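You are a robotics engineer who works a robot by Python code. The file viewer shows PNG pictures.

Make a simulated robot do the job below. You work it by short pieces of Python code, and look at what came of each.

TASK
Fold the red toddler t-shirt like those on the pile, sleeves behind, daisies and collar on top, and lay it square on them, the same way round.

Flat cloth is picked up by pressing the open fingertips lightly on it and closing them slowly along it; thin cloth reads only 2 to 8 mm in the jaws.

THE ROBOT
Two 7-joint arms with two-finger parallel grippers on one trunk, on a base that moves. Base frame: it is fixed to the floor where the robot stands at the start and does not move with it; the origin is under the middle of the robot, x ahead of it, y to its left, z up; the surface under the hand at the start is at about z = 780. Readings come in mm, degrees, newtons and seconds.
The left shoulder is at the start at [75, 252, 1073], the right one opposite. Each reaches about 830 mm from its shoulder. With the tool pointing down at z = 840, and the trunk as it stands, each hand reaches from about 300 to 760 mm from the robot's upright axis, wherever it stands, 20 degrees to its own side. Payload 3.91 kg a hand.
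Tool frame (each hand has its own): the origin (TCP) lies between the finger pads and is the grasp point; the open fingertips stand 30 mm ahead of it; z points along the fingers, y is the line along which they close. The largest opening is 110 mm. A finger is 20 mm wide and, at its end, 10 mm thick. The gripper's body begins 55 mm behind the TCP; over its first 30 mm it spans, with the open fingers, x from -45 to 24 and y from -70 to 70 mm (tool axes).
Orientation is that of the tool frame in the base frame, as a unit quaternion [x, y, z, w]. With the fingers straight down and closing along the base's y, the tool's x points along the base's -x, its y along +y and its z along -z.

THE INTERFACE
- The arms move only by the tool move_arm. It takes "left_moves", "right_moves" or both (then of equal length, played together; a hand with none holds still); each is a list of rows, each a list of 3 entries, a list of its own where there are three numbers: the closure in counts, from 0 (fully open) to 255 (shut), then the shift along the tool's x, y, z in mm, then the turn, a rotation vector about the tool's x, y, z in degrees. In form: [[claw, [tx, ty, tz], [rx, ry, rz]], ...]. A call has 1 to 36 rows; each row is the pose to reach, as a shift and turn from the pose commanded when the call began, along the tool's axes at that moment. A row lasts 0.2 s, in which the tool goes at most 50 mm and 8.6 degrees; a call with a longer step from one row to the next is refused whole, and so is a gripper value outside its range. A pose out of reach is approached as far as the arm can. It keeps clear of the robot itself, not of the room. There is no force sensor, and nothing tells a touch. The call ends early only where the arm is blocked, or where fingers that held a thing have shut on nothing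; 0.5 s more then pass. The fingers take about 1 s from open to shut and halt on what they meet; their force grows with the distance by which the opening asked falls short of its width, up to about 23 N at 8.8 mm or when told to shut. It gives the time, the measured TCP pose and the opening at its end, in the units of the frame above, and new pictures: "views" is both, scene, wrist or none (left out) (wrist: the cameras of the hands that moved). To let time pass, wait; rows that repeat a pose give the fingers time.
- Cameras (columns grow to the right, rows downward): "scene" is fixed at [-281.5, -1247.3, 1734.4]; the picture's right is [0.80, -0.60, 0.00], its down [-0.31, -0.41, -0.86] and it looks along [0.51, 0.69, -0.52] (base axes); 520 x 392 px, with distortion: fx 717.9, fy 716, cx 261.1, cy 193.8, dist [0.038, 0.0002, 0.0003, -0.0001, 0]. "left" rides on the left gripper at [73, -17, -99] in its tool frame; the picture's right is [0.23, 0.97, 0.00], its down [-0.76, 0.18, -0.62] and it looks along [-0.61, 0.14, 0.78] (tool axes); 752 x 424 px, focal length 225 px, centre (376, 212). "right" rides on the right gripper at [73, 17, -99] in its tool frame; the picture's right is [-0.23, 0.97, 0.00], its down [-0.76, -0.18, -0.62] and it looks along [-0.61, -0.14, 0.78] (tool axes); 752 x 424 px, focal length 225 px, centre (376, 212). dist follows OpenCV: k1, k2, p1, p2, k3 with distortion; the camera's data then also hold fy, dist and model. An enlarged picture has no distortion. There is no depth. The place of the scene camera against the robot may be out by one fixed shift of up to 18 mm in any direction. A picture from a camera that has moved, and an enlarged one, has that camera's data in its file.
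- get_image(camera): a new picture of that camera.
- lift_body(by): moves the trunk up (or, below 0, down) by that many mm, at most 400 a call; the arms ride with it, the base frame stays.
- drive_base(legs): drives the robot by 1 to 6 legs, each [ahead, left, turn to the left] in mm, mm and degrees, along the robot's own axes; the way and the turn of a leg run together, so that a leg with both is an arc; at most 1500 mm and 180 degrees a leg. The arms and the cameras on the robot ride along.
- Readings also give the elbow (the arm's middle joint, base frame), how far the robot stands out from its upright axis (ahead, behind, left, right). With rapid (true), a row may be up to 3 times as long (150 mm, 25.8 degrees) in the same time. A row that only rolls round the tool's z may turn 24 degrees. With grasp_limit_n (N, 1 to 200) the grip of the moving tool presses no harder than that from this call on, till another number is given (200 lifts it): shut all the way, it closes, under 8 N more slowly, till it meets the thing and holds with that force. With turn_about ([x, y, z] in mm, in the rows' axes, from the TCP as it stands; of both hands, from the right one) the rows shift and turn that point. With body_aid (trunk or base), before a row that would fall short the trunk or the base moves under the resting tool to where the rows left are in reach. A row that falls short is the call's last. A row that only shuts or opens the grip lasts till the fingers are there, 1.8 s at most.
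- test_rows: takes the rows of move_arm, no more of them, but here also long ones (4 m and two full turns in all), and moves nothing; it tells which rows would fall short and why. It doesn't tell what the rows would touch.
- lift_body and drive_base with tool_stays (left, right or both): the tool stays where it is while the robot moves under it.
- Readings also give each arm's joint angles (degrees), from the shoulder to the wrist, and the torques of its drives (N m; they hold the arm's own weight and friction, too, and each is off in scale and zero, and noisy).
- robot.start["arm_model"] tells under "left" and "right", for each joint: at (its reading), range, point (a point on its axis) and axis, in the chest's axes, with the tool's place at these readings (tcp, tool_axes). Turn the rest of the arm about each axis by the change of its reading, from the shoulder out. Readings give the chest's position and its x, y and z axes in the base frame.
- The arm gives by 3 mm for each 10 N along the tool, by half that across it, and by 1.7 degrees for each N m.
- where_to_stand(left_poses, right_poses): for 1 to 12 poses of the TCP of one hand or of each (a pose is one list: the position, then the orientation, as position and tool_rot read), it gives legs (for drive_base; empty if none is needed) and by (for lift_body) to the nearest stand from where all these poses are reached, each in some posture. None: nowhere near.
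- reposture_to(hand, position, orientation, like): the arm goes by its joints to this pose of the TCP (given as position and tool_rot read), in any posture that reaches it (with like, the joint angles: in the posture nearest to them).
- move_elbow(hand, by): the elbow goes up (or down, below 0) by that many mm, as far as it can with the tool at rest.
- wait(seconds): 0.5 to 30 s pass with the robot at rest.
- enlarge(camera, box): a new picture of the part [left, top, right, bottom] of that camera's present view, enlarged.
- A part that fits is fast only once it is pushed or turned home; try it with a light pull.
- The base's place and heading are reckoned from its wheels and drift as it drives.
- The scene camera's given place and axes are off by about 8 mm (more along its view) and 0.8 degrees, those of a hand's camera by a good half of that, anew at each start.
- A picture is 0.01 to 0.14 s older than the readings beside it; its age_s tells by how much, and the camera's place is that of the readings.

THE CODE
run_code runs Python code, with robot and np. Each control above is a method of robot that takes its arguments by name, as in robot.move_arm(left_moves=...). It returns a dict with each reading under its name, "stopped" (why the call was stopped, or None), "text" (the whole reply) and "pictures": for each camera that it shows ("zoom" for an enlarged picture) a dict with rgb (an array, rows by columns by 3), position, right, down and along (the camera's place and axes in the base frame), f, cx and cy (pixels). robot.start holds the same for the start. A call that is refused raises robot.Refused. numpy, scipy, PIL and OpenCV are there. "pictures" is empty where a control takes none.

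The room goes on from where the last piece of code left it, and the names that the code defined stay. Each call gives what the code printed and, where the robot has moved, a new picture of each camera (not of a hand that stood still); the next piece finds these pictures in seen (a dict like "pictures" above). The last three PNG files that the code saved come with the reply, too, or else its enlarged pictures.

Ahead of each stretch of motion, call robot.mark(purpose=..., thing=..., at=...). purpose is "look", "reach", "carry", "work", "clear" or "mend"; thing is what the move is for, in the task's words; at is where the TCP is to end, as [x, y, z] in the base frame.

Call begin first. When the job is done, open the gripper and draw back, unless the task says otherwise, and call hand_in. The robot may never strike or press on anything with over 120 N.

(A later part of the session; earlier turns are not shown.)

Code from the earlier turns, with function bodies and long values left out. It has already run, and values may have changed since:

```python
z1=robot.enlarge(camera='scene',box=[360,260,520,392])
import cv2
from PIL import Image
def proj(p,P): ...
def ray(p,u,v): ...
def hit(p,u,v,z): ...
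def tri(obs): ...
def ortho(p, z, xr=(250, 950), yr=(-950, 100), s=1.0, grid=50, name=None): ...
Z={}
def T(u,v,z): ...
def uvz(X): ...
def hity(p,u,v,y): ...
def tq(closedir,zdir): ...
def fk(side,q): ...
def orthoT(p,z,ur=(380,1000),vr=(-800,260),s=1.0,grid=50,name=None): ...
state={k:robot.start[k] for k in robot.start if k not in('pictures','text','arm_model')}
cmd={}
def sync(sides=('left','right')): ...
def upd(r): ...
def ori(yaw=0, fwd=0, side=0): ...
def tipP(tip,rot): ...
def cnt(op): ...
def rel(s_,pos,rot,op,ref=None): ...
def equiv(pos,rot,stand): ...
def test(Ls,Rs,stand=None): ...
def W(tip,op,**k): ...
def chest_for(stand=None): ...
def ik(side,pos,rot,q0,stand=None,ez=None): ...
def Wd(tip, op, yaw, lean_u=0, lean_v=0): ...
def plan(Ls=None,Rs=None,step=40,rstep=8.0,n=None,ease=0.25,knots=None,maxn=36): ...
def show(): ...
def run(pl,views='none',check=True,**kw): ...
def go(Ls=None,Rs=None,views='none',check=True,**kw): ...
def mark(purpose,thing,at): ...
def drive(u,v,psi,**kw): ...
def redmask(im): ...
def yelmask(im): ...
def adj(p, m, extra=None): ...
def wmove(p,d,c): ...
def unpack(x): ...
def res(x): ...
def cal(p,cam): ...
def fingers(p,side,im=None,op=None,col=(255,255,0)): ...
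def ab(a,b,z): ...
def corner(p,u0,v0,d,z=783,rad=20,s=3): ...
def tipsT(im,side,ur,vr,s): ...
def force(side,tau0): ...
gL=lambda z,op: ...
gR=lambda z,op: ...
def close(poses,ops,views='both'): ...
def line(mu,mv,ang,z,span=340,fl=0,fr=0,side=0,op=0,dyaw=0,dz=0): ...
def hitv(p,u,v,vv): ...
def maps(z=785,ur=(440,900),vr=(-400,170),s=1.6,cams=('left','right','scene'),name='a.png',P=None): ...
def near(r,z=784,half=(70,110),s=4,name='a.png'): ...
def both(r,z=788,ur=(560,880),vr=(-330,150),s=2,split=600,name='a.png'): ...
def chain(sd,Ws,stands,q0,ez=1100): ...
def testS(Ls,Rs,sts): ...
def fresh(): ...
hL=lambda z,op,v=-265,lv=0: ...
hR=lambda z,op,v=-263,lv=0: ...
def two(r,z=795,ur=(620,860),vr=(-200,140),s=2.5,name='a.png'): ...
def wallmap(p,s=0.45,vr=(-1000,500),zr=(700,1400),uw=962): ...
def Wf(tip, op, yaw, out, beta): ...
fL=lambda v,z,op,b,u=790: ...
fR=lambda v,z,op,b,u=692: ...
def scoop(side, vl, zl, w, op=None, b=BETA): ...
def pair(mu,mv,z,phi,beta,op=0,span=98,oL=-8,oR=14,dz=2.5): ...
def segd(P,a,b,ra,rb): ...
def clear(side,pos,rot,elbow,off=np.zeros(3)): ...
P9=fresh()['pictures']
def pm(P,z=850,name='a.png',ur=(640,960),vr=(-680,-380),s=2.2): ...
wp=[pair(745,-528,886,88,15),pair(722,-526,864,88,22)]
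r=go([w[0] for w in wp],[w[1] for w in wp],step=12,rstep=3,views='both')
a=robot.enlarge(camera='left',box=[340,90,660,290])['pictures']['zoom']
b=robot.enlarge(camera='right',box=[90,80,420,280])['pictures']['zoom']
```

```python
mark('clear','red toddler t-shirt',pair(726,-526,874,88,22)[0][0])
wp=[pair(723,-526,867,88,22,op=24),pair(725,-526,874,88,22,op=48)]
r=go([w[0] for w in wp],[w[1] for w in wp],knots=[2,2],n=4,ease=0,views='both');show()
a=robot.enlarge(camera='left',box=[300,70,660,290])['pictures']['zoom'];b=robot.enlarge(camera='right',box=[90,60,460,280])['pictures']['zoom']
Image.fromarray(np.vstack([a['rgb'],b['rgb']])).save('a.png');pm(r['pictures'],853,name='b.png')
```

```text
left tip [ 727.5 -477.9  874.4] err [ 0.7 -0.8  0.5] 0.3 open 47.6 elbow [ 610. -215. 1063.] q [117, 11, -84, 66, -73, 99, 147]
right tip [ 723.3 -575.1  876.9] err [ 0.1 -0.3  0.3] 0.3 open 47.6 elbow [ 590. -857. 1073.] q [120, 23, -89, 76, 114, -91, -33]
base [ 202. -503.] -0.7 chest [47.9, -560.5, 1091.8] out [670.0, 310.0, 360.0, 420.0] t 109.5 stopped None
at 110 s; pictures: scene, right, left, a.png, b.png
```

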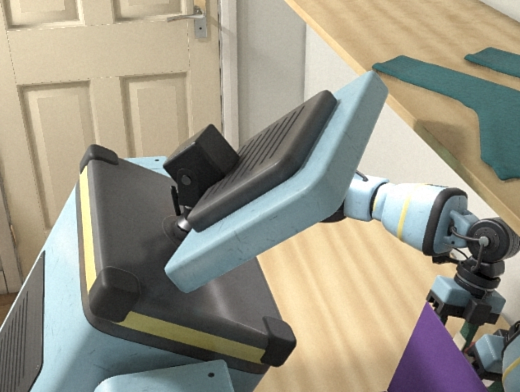

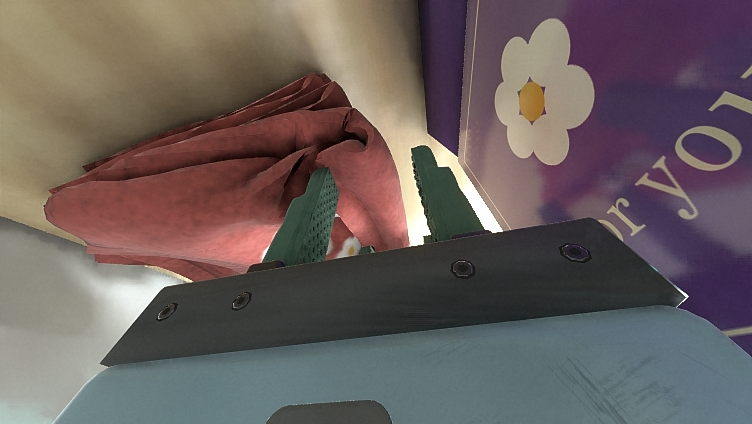

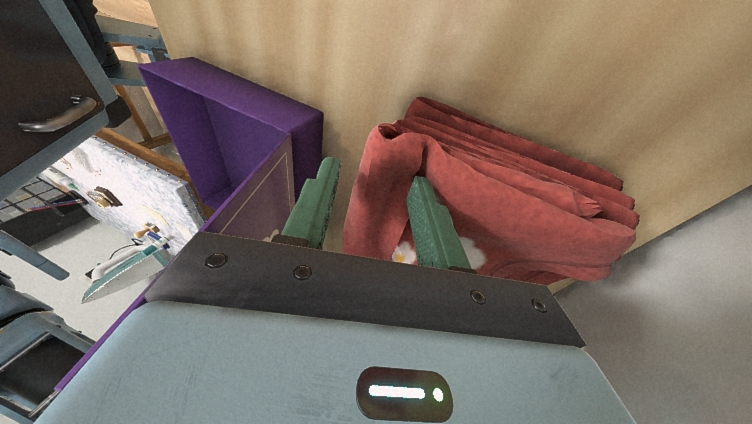

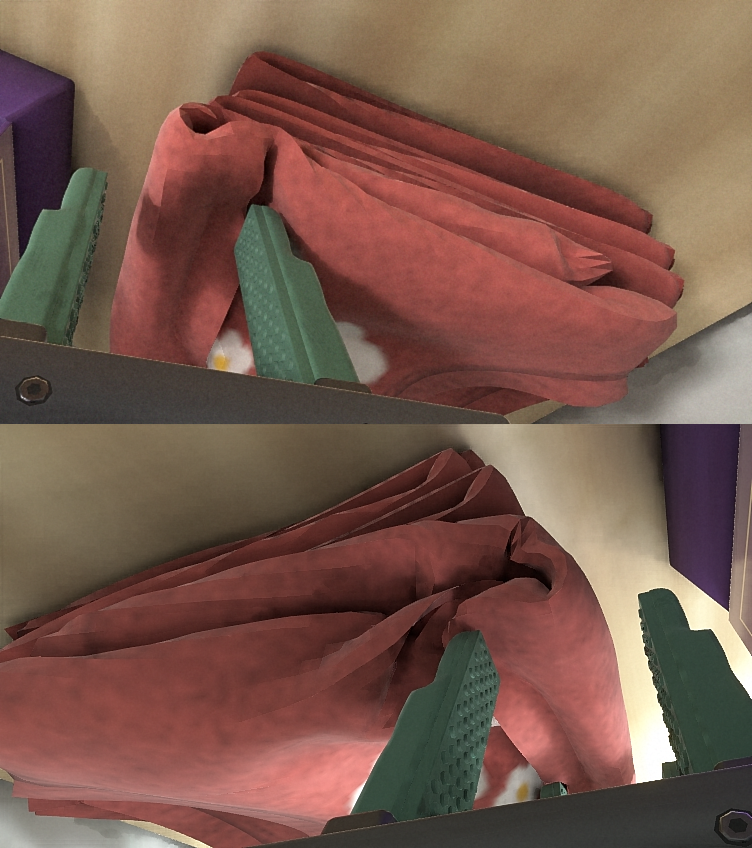

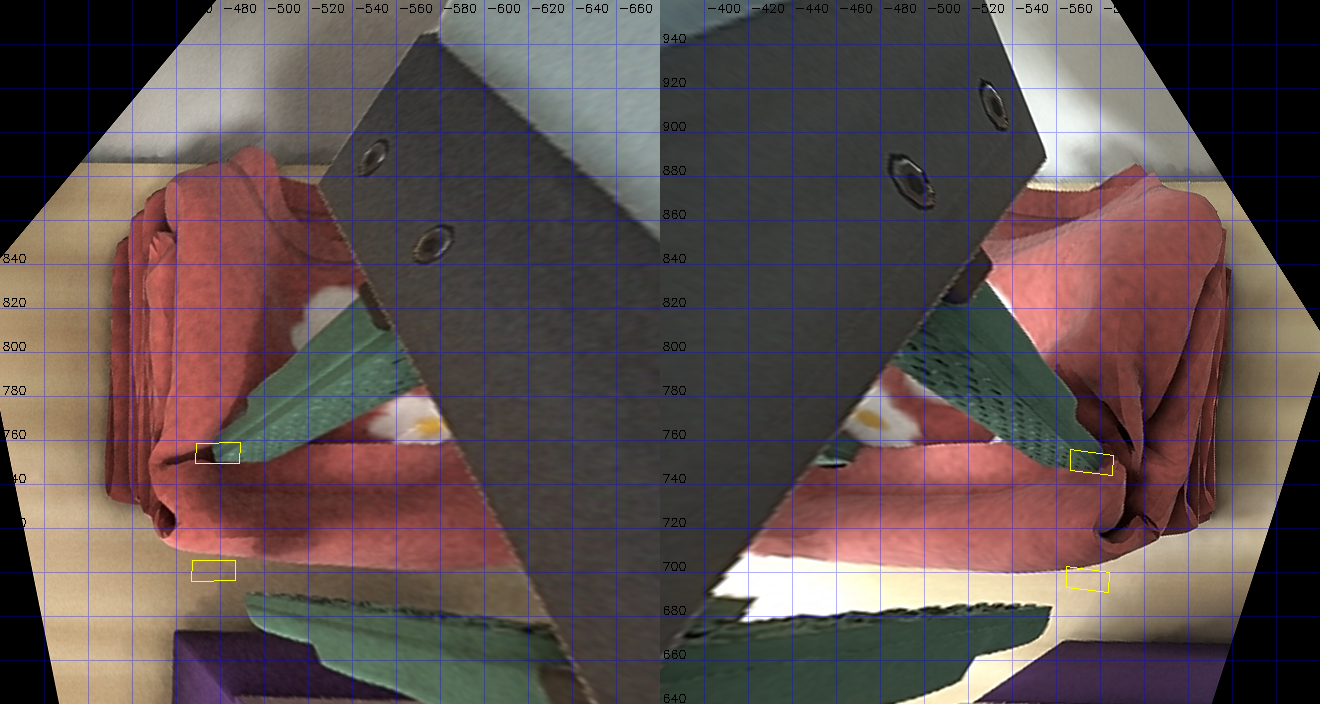

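```python
wp=[pair(732,-526,900,88,20,op=48),pair(785,-528,950,88,4,op=56)]
mark('clear','red toddler t-shirt',wp[-1][0][0])
r=go([w[0] for w in wp],[w[1] for w in wp],step=18,rstep=5,views='both');show()
a=robot.enlarge(camera='left',box=[270,30,560,250])['pictures']['zoom'];b=robot.enlarge(camera='right',box=[190,20,480,250])['pictures']['zoom']
Image.fromarray(np.vstack([a['rgb'],b['rgb']])).save('a.png');pm(r['pictures'],858,name='b.png');Z['l13'],Z['r13']=a,b
c=robot.enlarge(camera='scene',box=[430,310,520,392])['pictures']['zoom'];Image.fromarray(c['rgb']).save('c.png')
```

```text
left tip [ 788.  -479.1  950.7] err [ 1.2 -0.1  0.7] 0.1 open 56.3 elbow [ 608. -216. 1116.] q [127, 11, -83, 66, -80, 96, 145]
right tip [ 783.7 -577.4  952.6] err [ 0.5 -0.4  0.2] 0.2 open 55.6 elbow [ 588. -854. 1124.] q [129, 22, -87, 75, 107, -88, -34]
base [ 202. -503.] -0.7 chest [48.5, -560.3, 1090.8] out [660.0, 310.0, 360.0, 420.0] t 111.3 stopped None
at 111 s; pictures: scene, right, left, a.png, b.png, c.png
```

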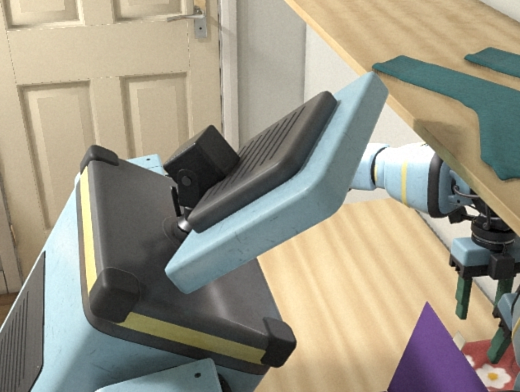

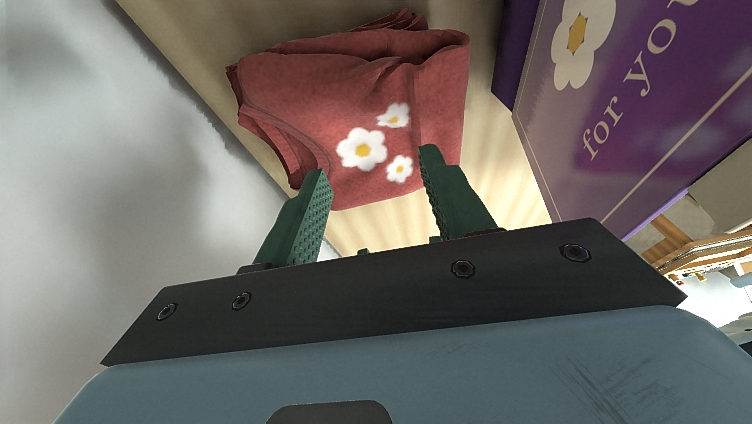

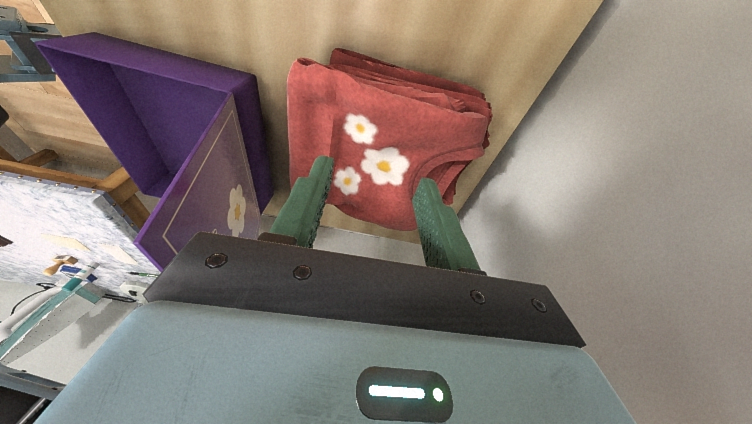

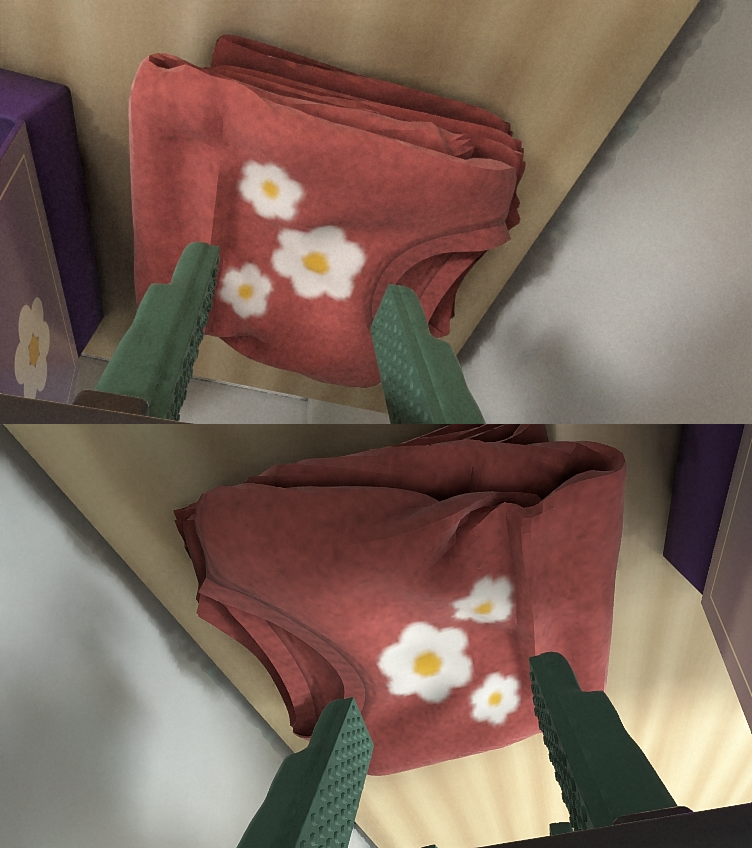

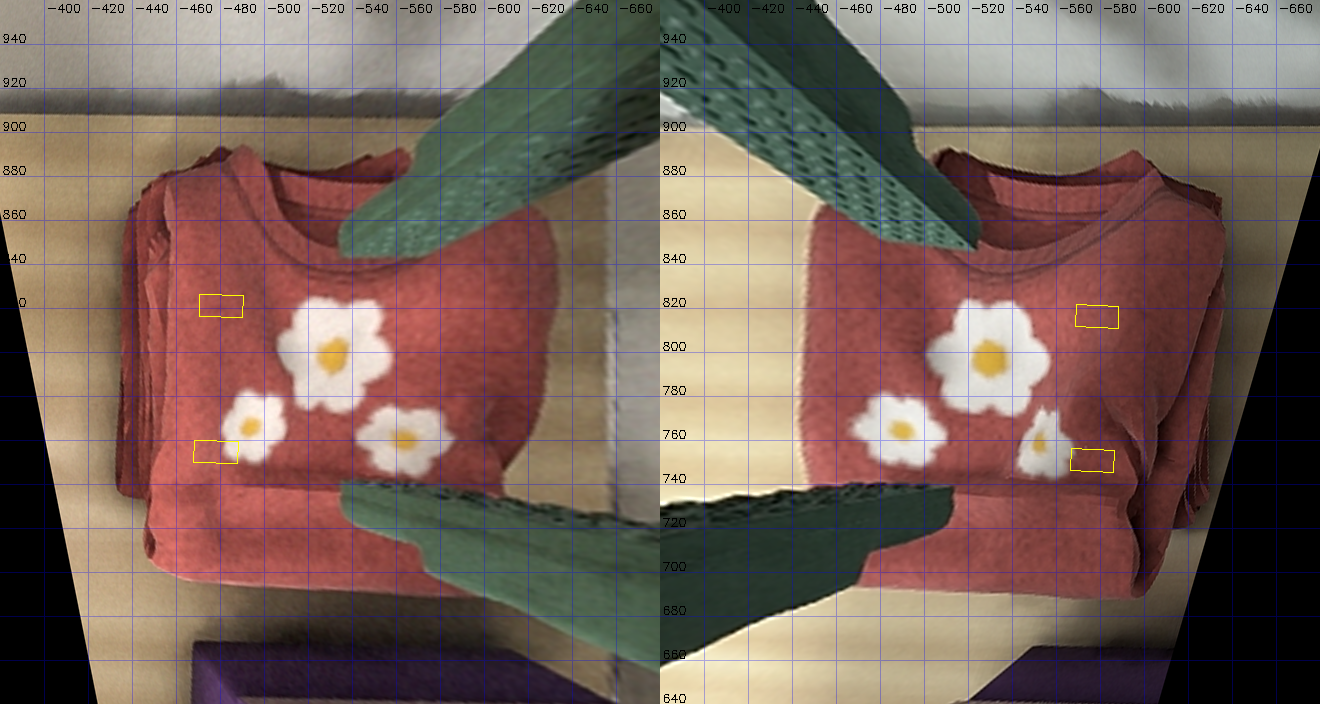

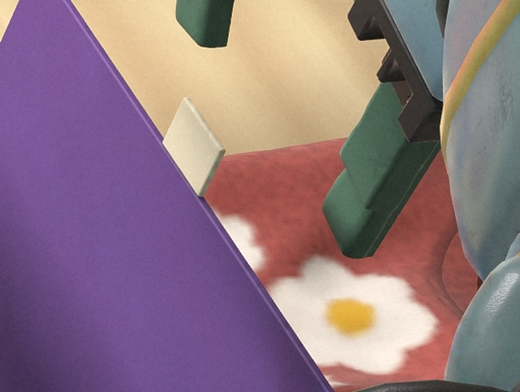

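```python
l,rr=cal(Z['l13'],'left'),cal(Z['r13'],'right')
for nm,a,b in[('big',(316,262),(427,663-424)),('smallL',(270,189),(495,699-424)),('smallR',(246,291),(484,607-424)),('neckL',(510,238),(298,735-424)),('neckR',(437,334),(199,612-424))]:
    X,e=tri([(l,*a),(rr,*b)]);print(nm,uvz(X).round(1),e)
for zz in(845,855): print(zz,'fold',[uvz(hit(l,*uv,zz)).round().tolist() for uv in[(131,110),(134,250)]],[uvz(hit(rr,*uv,zz)).round().tolist() for uv in[(624,50),(608,240)]])
l9,r9=cal(P9['left'],'left'),cal(P9['right'],'right')
for nm,a,b in[('pile big',(218,105),(540,87)),('pile smallL',(160,69),(570,124)),('pile smallR',(186,139),(609,48))]:
    X,e=tri([(l9,*a),(r9,*b)]);print(nm,uvz(X).round(1),e)
l11,r11=cal(Z['l11'],'left'),cal(Z['r11'],'right')
for nm,a,b in[('pile neckR',(254,270),(513,2)),('pile neckL',(226,115),(455,633-424))]:
    X,e=tri([(l11,*a),(r11,*b)]);print(nm,uvz(X).round(1),e)
w=pair(802,-531,853,88,0,op=60)
print([clear(sd,w[i][0],w[i][1],np.array(state[sd+'_elbow'])-[0,0,55]) for i,sd in enumerate(('left','right'))])
```

```text
big [ 797.6 -530.6  858.4] [array([-1.8, -0.6]), array([-1.8,  0.6])]
smallL [ 765.3 -492.1  861.3] [array([-2.3, -0.5]), array([-1.8,  0.4])]
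smallR [ 760.1 -557.2  865.5] [array([-2.4, -0.4]), array([-2.9,  0.7])]
neckL [ 900.8 -496.2  844.5] [array([-1.8, -0.9]), array([-1.3,  0.9])]
neckR [ 902.2 -587.1  832.7] [array([3.1, 2.1]), array([ 4.8, -2.3])]
845 fold [[692.0, -477.0, 845.0], [686.0, -561.0, 845.0]] [[683.0, -586.0, 845.0], [687.0, -478.0, 845.0]]
855 fold [[696.0, -473.0, 855.0], [690.0, -553.0, 855.0]] [[687.0, -590.0, 855.0], [691.0, -487.0, 855.0]]
pile big [ 803.7 -533.5  827.7] [array([-0.6,  0. ]), array([-0.6,  0. ])]
pile smallL [ 765.9 -497.7  830.3] [array([-2.1,  0. ]), array([-1.7, -0.2])]
pile smallR [ 763.7 -568.7  829. ] [array([-0.8,  0.1]), array([-1.1,  0.1])]
pile neckR [ 904.8 -592.9  816.7] [array([-7.4,  0.5]), array([-12.1,   2.6])]
pile neckL [ 909.2 -489.5  823.2] [array([-3.8, -0.3]), array([-3.2,  0.1])]
[{'grip': 55, 'wrist': 80, 'fore': 73, 'shelf': 186}, {'grip': 56, 'wrist': 70, 'fore': 18, 'shelf': 178}]
at 111 s; pictures: none, as the robot has not moved
```

```python
sync()
mark('work','red toddler t-shirt',pair(816,-532,848,88,0)[0][0])
wp=[pair(801,-531,885,88,0,op=60),pair(801,-531,848,88,0,op=60)]
r=go([w[0] for w in wp],[w[1] for w in wp],knots=[3,3],n=7,views='wrist');show()
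Pp=r['pictures'];pm(Pp,850,name='b.png')
a=robot.enlarge(camera='left',box=[170,50,620,300])['pictures']['zoom'];b=robot.enlarge(camera='right',box=[150,50,600,300])['pictures']['zoom']
Image.fromarray(np.vstack([a['rgb'],b['rgb']])).save('a.png')
```

```text
left tip [ 801.8 -483.   849.1] err [-0.9 -0.9  1.1] 0.2 open 59.7 elbow [ 610. -212. 1064.] q [118, 12, -87, 68, -89, 84, 144]
right tip [ 799.  -580.2  852.1] err [-0.3 -0.3  1.6] 0.3 open 58.5 elbow [ 588. -861. 1075.] q [120, 24, -91, 77, 98, -77, -36]
base [ 202. -503.] -0.7 chest [47.4, -560.3, 1091.0] out [660.0, 310.0, 360.0, 430.0] t 113.1 stopped None
at 113 s; pictures: scene, right, left, b.png, a.png
```

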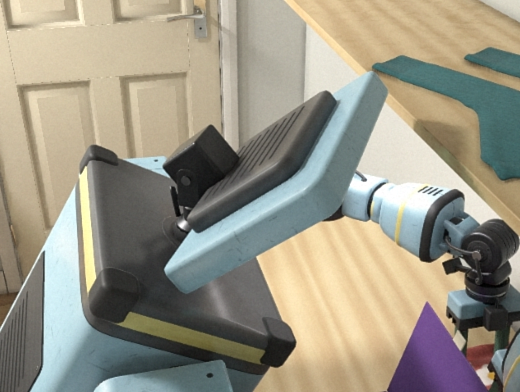

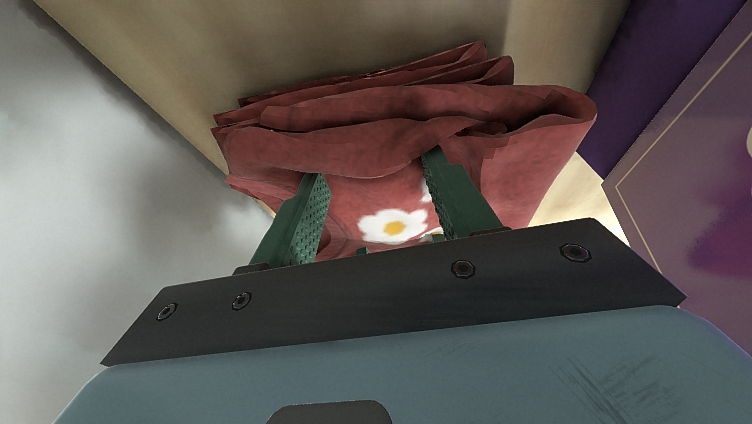

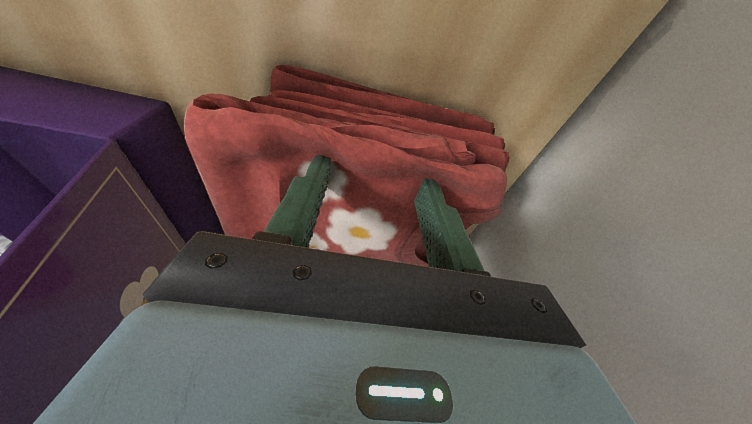

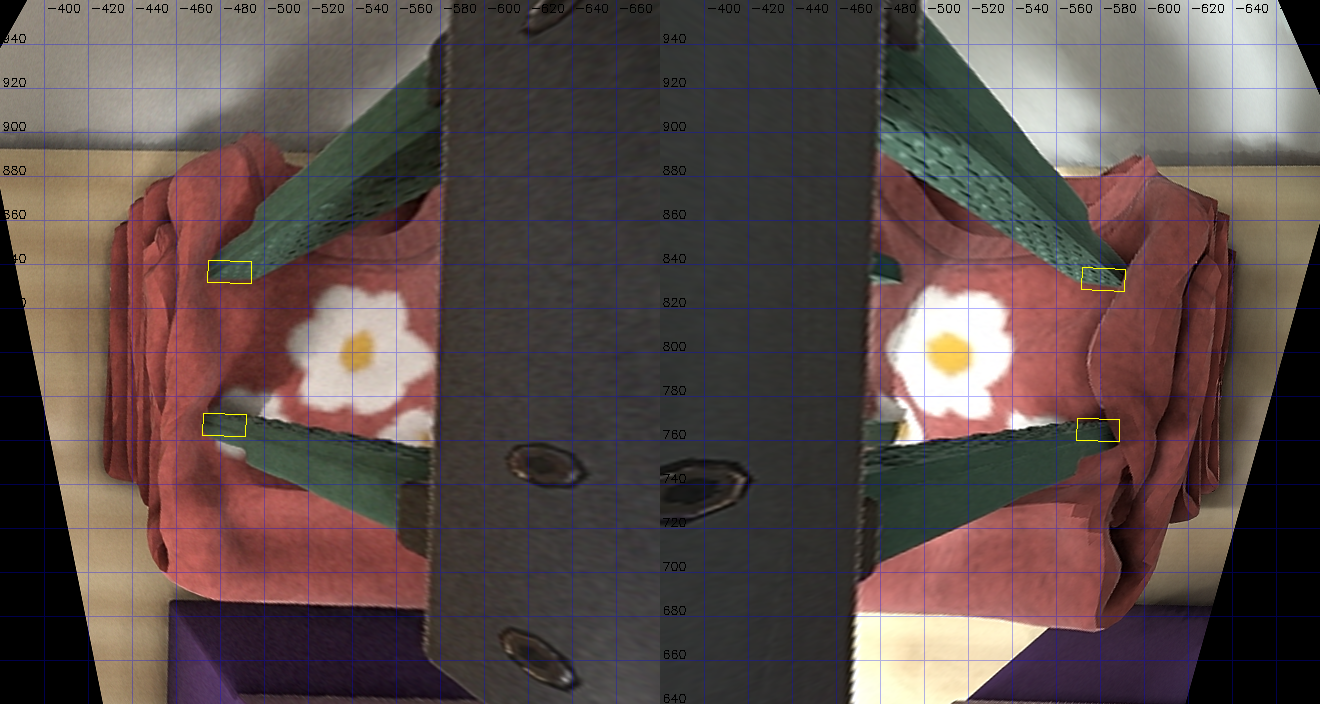

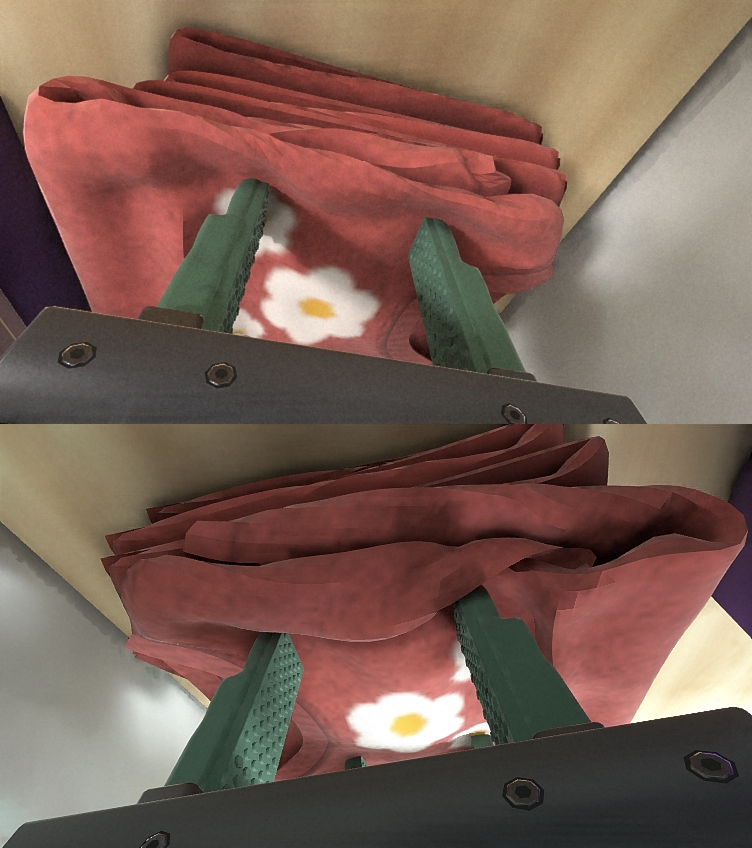

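```python
w=pair(818,-532,849,88,0,op=60)
r=go([w[0]],[w[1]],n=5,views='wrist');show()
def zz2(P,z,ur=(660,940),vr=(-660,-400),s=2.2): return np.hstack([orthoT(cal(P[sd],sd),z,ur,vr,s,grid=20) for sd in('left','right')])
Image.fromarray(np.vstack([zz2(Pp,825),zz2(r['pictures'],825)])).save('b.png')
```

```text
left tip [ 818.3 -483.7  848.7] err [-1.3 -0.5 -0.3] 0.4 open 59.8 elbow [ 611. -226. 1065.] q [118, 10, -87, 62, -88, 84, 140]
right tip [ 815.  -581.2  852. ] err [-1.3 -0.3  0.5] 0.1 open 58.8 elbow [ 592. -849. 1073.] q [120, 22, -91, 72, 98, -78, -40]
base [ 202. -503.] -0.7 chest [47.3, -560.3, 1090.9] out [680.0, 310.0, 350.0, 420.0] t 114.4 stopped None
at 114 s; pictures: scene, right, left, b.png
```

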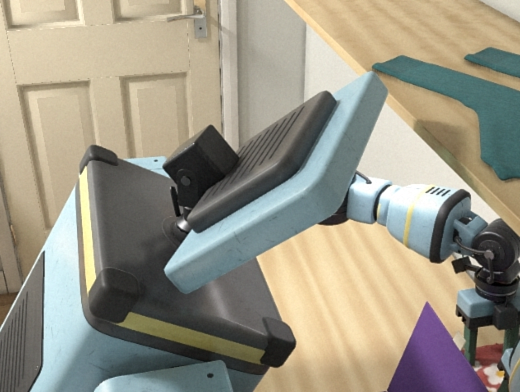

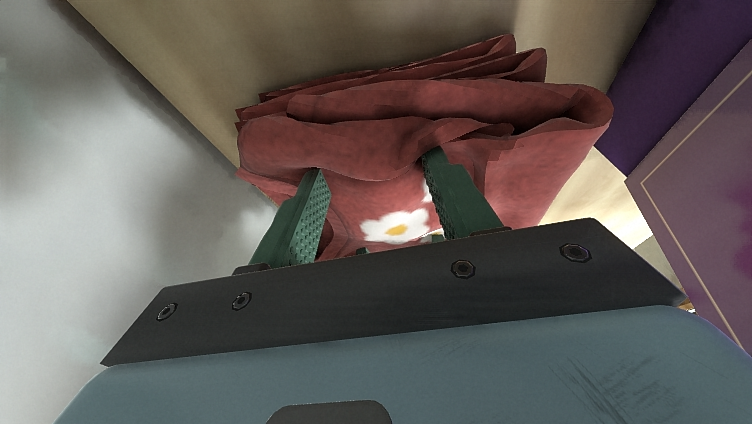

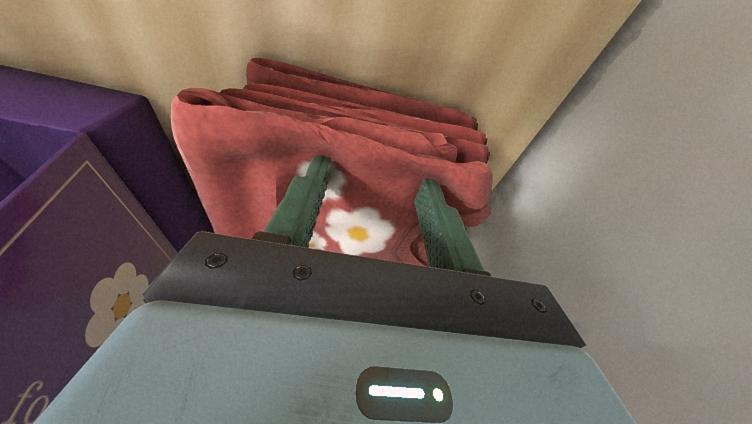

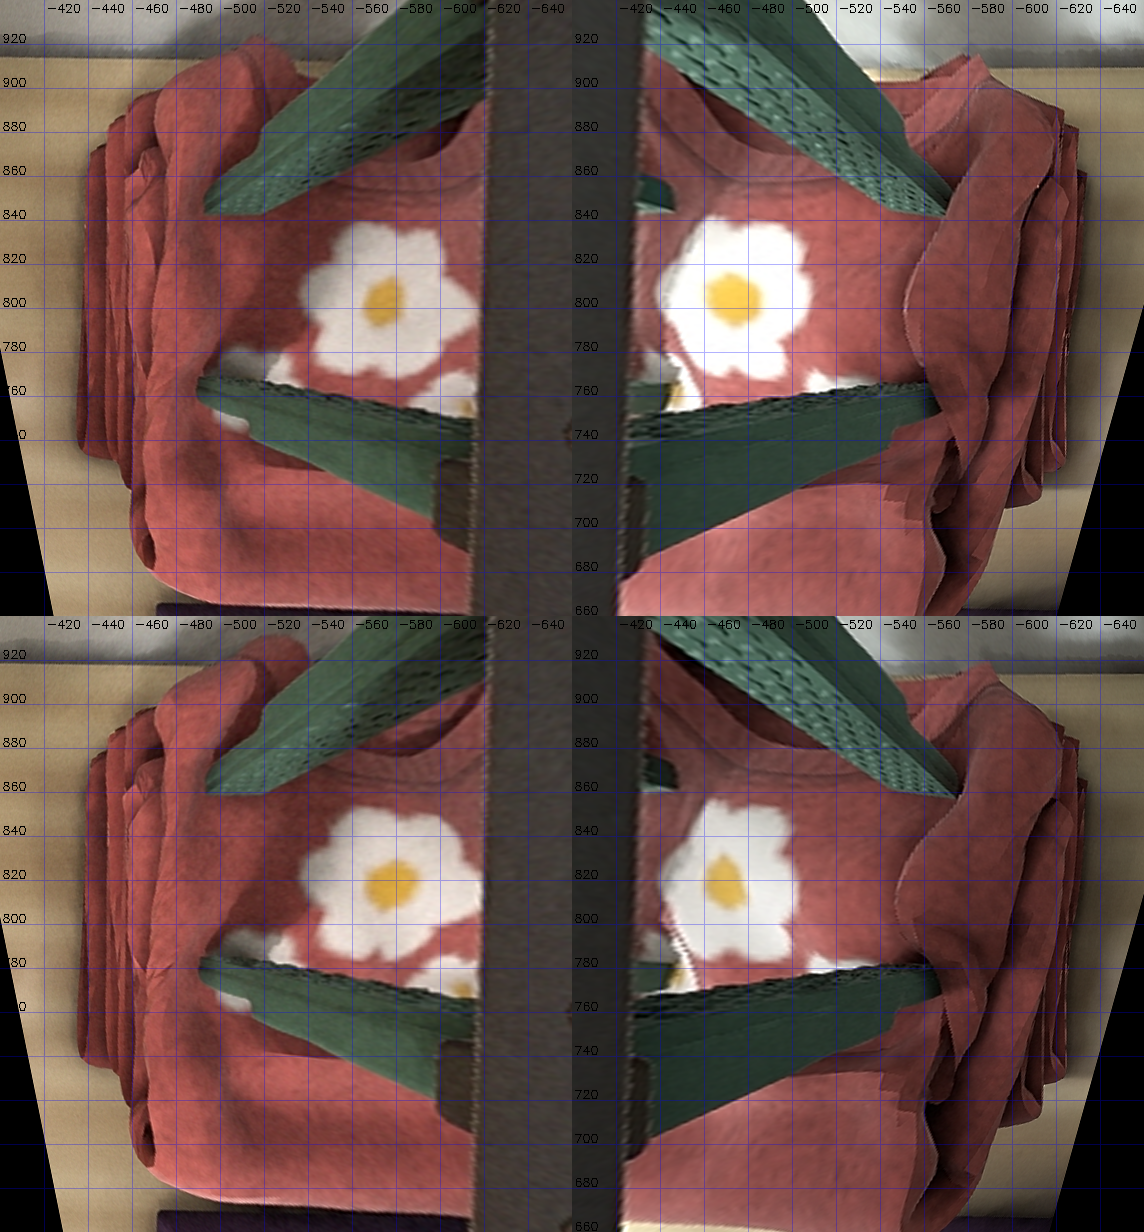

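```python
wp=[pair(818,-532,895,88,0,op=66),pair(812,-532,985,88,-8,op=110)]
mark('clear','red toddler t-shirt',wp[-1][0][0])
r=go([w[0] for w in wp],[w[1] for w in wp],step=22,rstep=5,views='both');show()
a=robot.enlarge(camera='left',box=[255,0,525,200])['pictures']['zoom'];b=robot.enlarge(camera='right',box=[230,0,500,200])['pictures']['zoom']
Image.fromarray(np.vstack([a['rgb'],b['rgb']])).save('a.png');pm({'left':a,'right':b},850,name='b.png');Z['l14'],Z['r14']=a,b
c=robot.enlarge(camera='scene',box=[430,310,520,392])['pictures']['zoom'];Image.fromarray(c['rgb']).save('c.png')
```

```text
left tip [ 812.9 -483.7  984.9] err [-0.7 -0.7 -0.1] 0.2 open 109.8 elbow [ 605. -209. 1136.] q [130, 12, -83, 70, -87, 91, 147]
right tip [ 809.6 -582.1  987.2] err [-0.8 -1.2 -0.3] 0.3 open 109.8 elbow [ 580. -866. 1146.] q [133, 24, -88, 79, 100, -83, -34]
base [ 202. -503.] -0.7 chest [48.2, -560.6, 1091.4] out [680.0, 310.0, 360.0, 430.0] t 116.5 stopped None
at 116 s; pictures: scene, right, left, a.png, b.png, c.png
```

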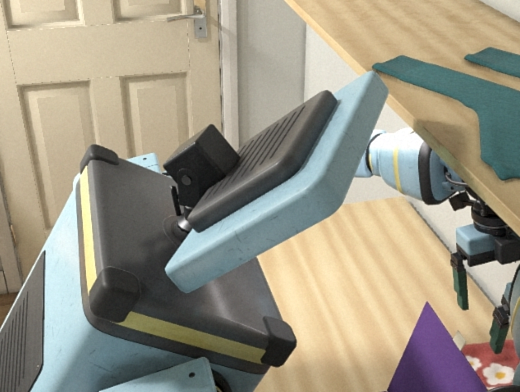

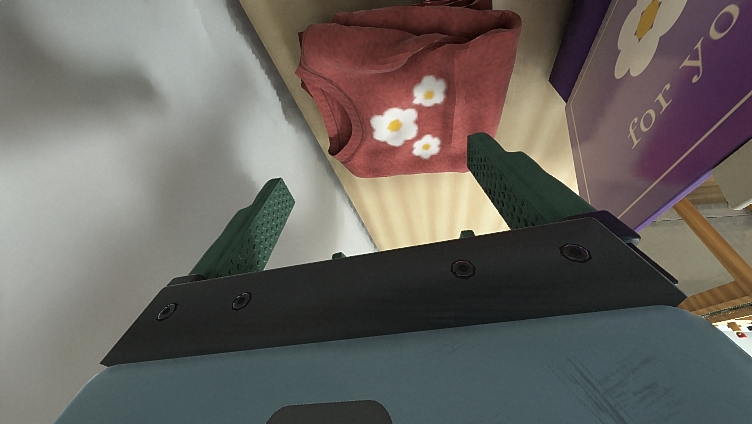

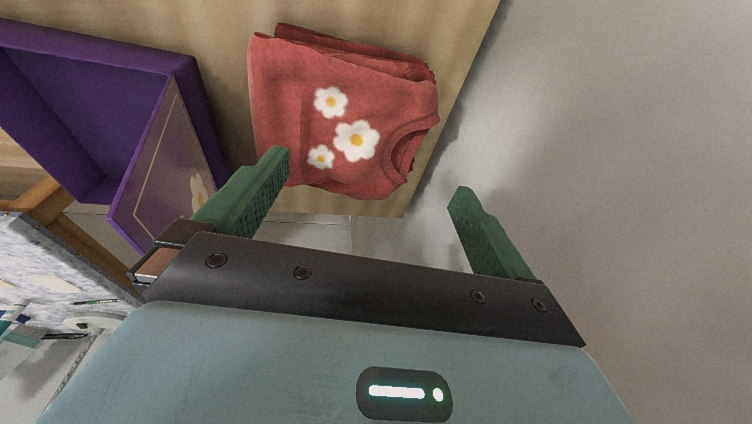

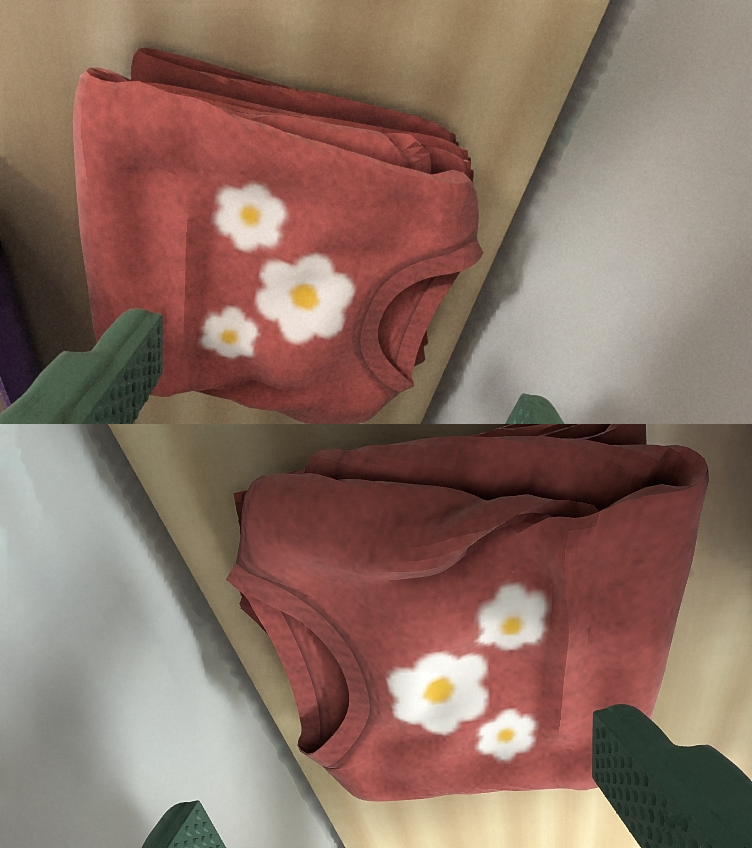

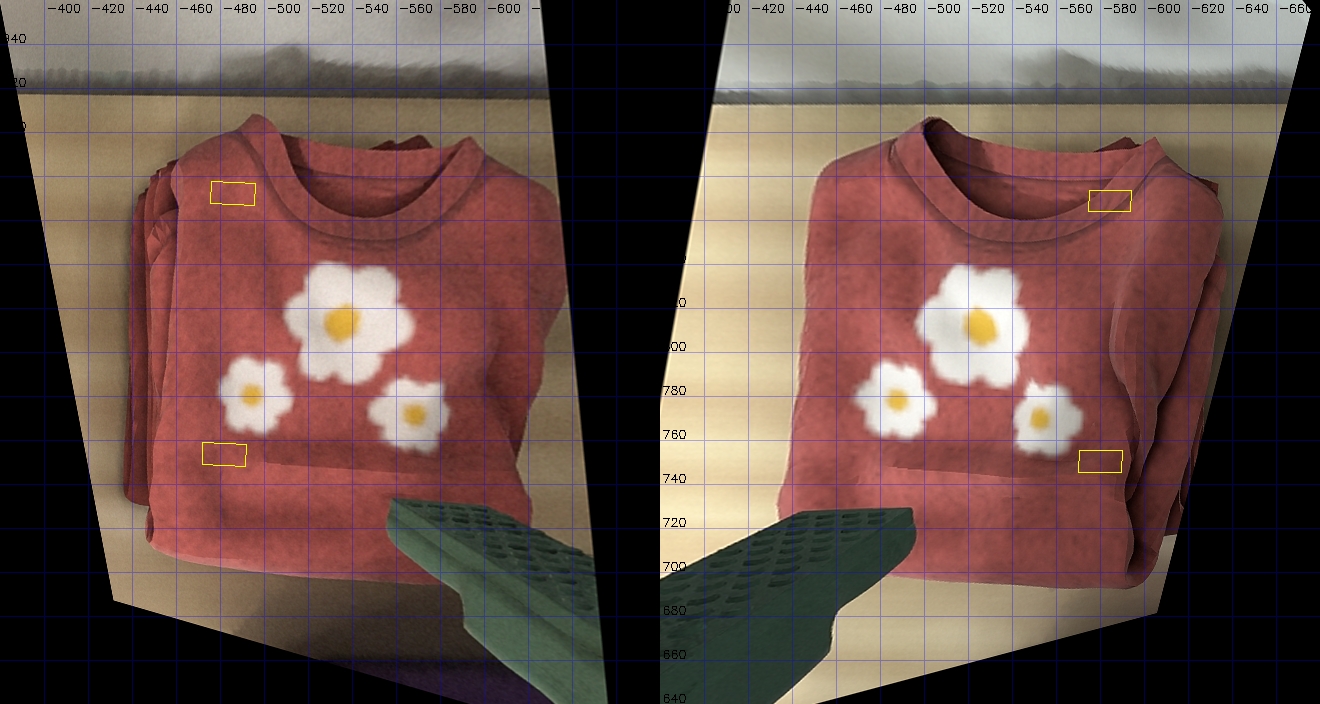

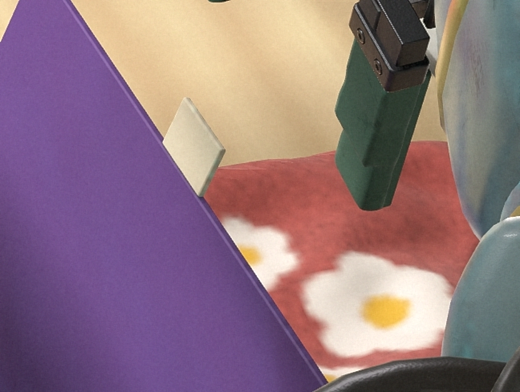

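```python
def hmap(pl_,pr_,name='a.png',ur=(680,930),vr=(-650,-420),s=2):
    zs_=np.arange(825,905,1.0);sc=[]
    pl_,pr_=cal(pl_,'left'),cal(pr_,'right')
    def prep(p,z,du=0):
        g=orthoT(p,z,(ur[0]+du,ur[1]+du),vr,s,0)[:int((ur[1]-ur[0])*s)-1].astype('f4').sum(2);g=np.log(g+20);return cv2.GaussianBlur(g,(0,0),1.2)-cv2.GaussianBlur(g,(0,0),5)
    bl=lambda x:cv2.GaussianBlur(x,(0,0),9)
    for z in zs_:
        a=prep(pl_,z);best=None
        for du in(-1,-2,-3):
            b=prep(pr_,z,du);c=bl(a*b)/np.sqrt(bl(a*a)*bl(b*b)+1e-12);best=c if best is None else np.maximum(best,c)
        sc.append(best)
    sc=np.array(sc);H=zs_[sc.argmax(0)];Cf=sc.max(0)
    print('     '+' '.join(f'{v:4d}' for v in range(-450,-635,-15)))
    for u in range(890,695,-15):
        print(u,' '+' '.join((f'{H[int((ur[1]-u)*s),int((vr[1]-v)*s)]:4.0f}' if Cf[int((ur[1]-u)*s),int((vr[1]-v)*s)]>0.5 else '   .') for v in range(-450,-635,-15)))
    return H,Cf
H,Cf=hmap(Z['l14'],Z['r14'])
a=robot.enlarge(camera='right',box=[285,0,535,110])['pictures']['zoom'];Image.fromarray(a['rgb']).save('a.png')
b=robot.enlarge(camera='left',box=[270,130,430,220])['pictures']['zoom'];Image.fromarray(b['rgb']).save('b.png')
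```

```text
-450 -465 -480 -495 -510 -525 -540 -555 -570 -585 -600 -615 -630
890   852  852    .  839  855  840  839  828  845  830  831  842  837
875     .    .    .  856  853  851    .  846  845  829  848    .    .
860     .    .    .  855  853  852  852  849    .  850    .    .    .
845   896    .    .    .  856  858  860  860  853    .    .    .    .
830   897    .  862  834  859  859  864  865    .    .    .    .    .
815   898    .    .  861  860  858  859  866  868    .    .    .    .
800   899    .  857  858  861  857  858    .  868    .    .  839    .
785   899    .  858  856  857  855  856  858  863    .    .  859  859
770   899    .  858  855  855  855  856  862  860  860  888  859    .
755   900  863  858  856  861  861  860  863  861    .  865    .  867
740     .    .    .    .  853  861  864    .    .    .  890  890    .
725     .    .    .    .    .  867    .    .    .    .  890    .  877
710     .    .    .    .    .    .    .    .    .    .    .    .  881
at 116 s; pictures: a.png, b.png
```

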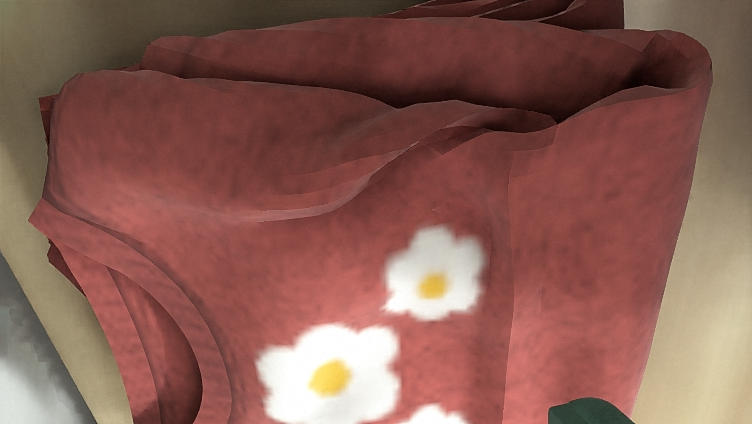

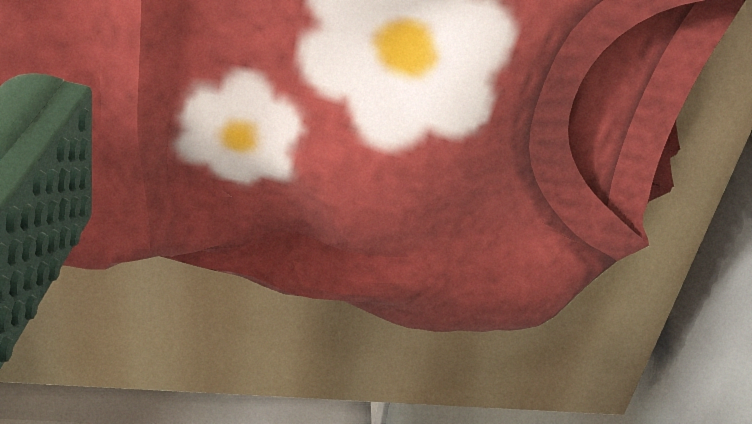

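```python
ra,lb=cal(a,'right'),cal(b,'left')
for nm,x,y in[('hump',(335,238),(305,213)),('hump2',(300,205),(350,190)),('notch',(160,257),(555,124)),('edge',(285,293),(415,143)),('neckR',(648,243),(28,219)),('smallR',(238,136),(432,286))]:
    X,e=tri([(lb,*x),(ra,*y)]);print(nm,uvz(X).round(),e)
l,rr=cal(Z['l14'],'left'),cal(Z['r14'],'right')
for nm,x,y in[('neckL',(483,252),(299,748-424)),('big',(305,296),(438,691-424)),('smallL',(250,215),(506,735-424))]:
    X,e=tri([(l,*x),(rr,*y)]);print(nm,uvz(X).round(),e)
for zz in(850,860,870):
    print(zz,'R edge by right cam',[uvz(hit(ra,*uv,zz))[:2].round().tolist() for uv in[(140,71),(270,84),(390,105),(650,88)]],' by left cam',[uvz(hit(lb,*uv,zz))[:2].round().tolist() for uv in[(540,324),(420,329),(285,293),(90,268)]])
```

```text
hump [ 803. -591.  864.] [array([9.9, 2. ]), array([ 9.3, -2.4])]
hump2 [ 791. -589.  852.] [array([4.4, 0.7]), array([ 4.1, -1.1])]
notch [ 744. -599.  870.] [array([-30.1,   1.5]), array([-32.6,   7.8])]
edge [ 779. -604.  874.] [array([-26.6,  -1.4]), array([-28. ,   8.3])]
neckR [ 903. -602.  839.] [array([-0.1, -0.1]), array([-0.2, -0. ])]
smallR [ 771. -559.  863.] [array([-3.7, -0.4]), array([-3. ,  0.4])]
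neckL [ 912. -498.  841.] [array([-1. , -0.4]), array([-0.9,  0.3])]
big [ 812. -530.  858.] [array([-1.9, -0.4]), array([-2. ,  0.4])]
smallL [ 779. -492.  855.] [array([-2.8, -0.5]), array([-2.3,  0.3])]
850 R edge by right cam [[845.0, -632.0], [809.0, -620.0], [777.0, -607.0], [708.0, -594.0]]  by left cam [[872.0, -632.0], [832.0, -638.0], [787.0, -626.0], [729.0, -622.0]]
860 R edge by right cam [[842.0, -634.0], [808.0, -622.0], [777.0, -610.0], [711.0, -597.0]]  by left cam [[868.0, -622.0], [830.0, -628.0], [787.0, -617.0], [731.0, -612.0]]
870 R edge by right cam [[839.0, -636.0], [807.0, -625.0], [777.0, -613.0], [714.0, -601.0]]  by left cam [[865.0, -612.0], [828.0, -618.0], [787.0, -607.0], [733.0, -603.0]]
at 116 s; pictures: none, as the robot has not moved
```

```python
mark('clear','red toddler t-shirt',pair(665,-272,985,88,-8)[0][0])
r=upd(robot.drive_base(legs=[[0,260,0],[-150,0,0]]));sync();show()
c=robot.enlarge(camera='scene',box=[360,260,520,392])['pictures']['zoom']
Image.fromarray(np.hstack([z1['pictures']['zoom']['rgb'],c['rgb']])).save('c.png')
b=robot.enlarge(camera='left',box=[330,110,600,262])['pictures']['zoom'];Image.fromarray(b['rgb']).save('b.png')
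```

```text
left tip [ 664.1 -221.7  984.9] err [0. 0. 0.] 0.0 open 109.8 elbow [ 459.   54. 1136.] q [130, 12, -83, 70, -87, 91, 146]
right tip [ 659.9 -320.3  987.7] err [0. 0. 0.] 0.0 open 109.8 elbow [ 429. -602. 1146.] q [133, 24, -88, 79, 100, -83, -34]
base [  52. -230.] -1.1 chest [11.3, -257.7, 1091.7] out [680.0, 310.0, 360.0, 430.0] t 120.7 stopped None
at 121 s; pictures: scene, right, left, c.png, b.png
```

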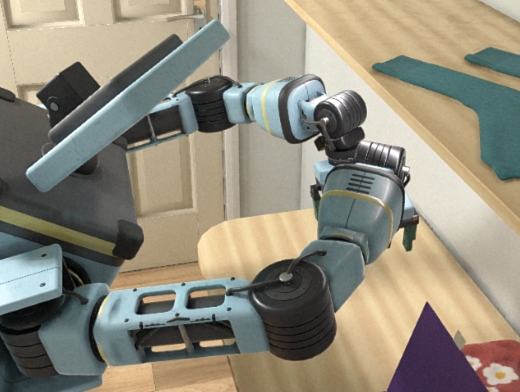

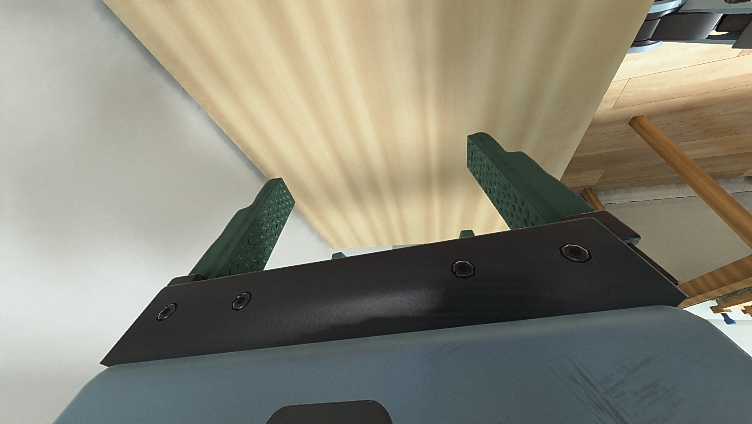

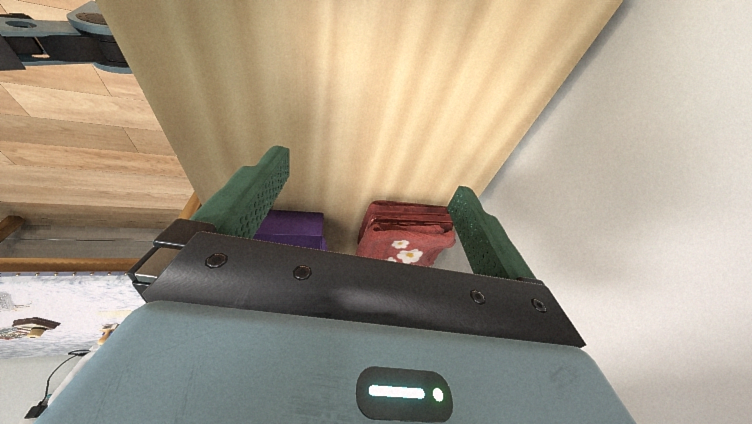

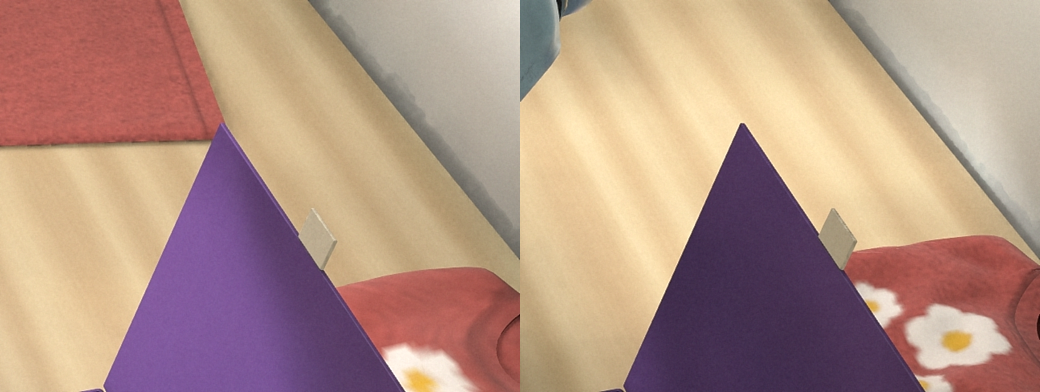

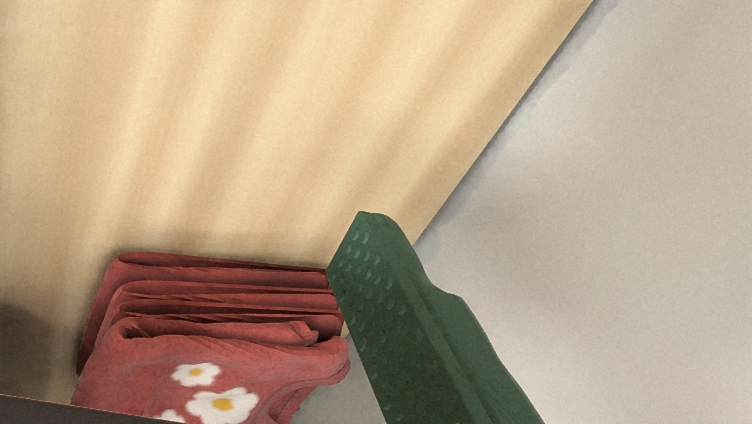

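Request:
hand_in()

```text
Handed in.
```

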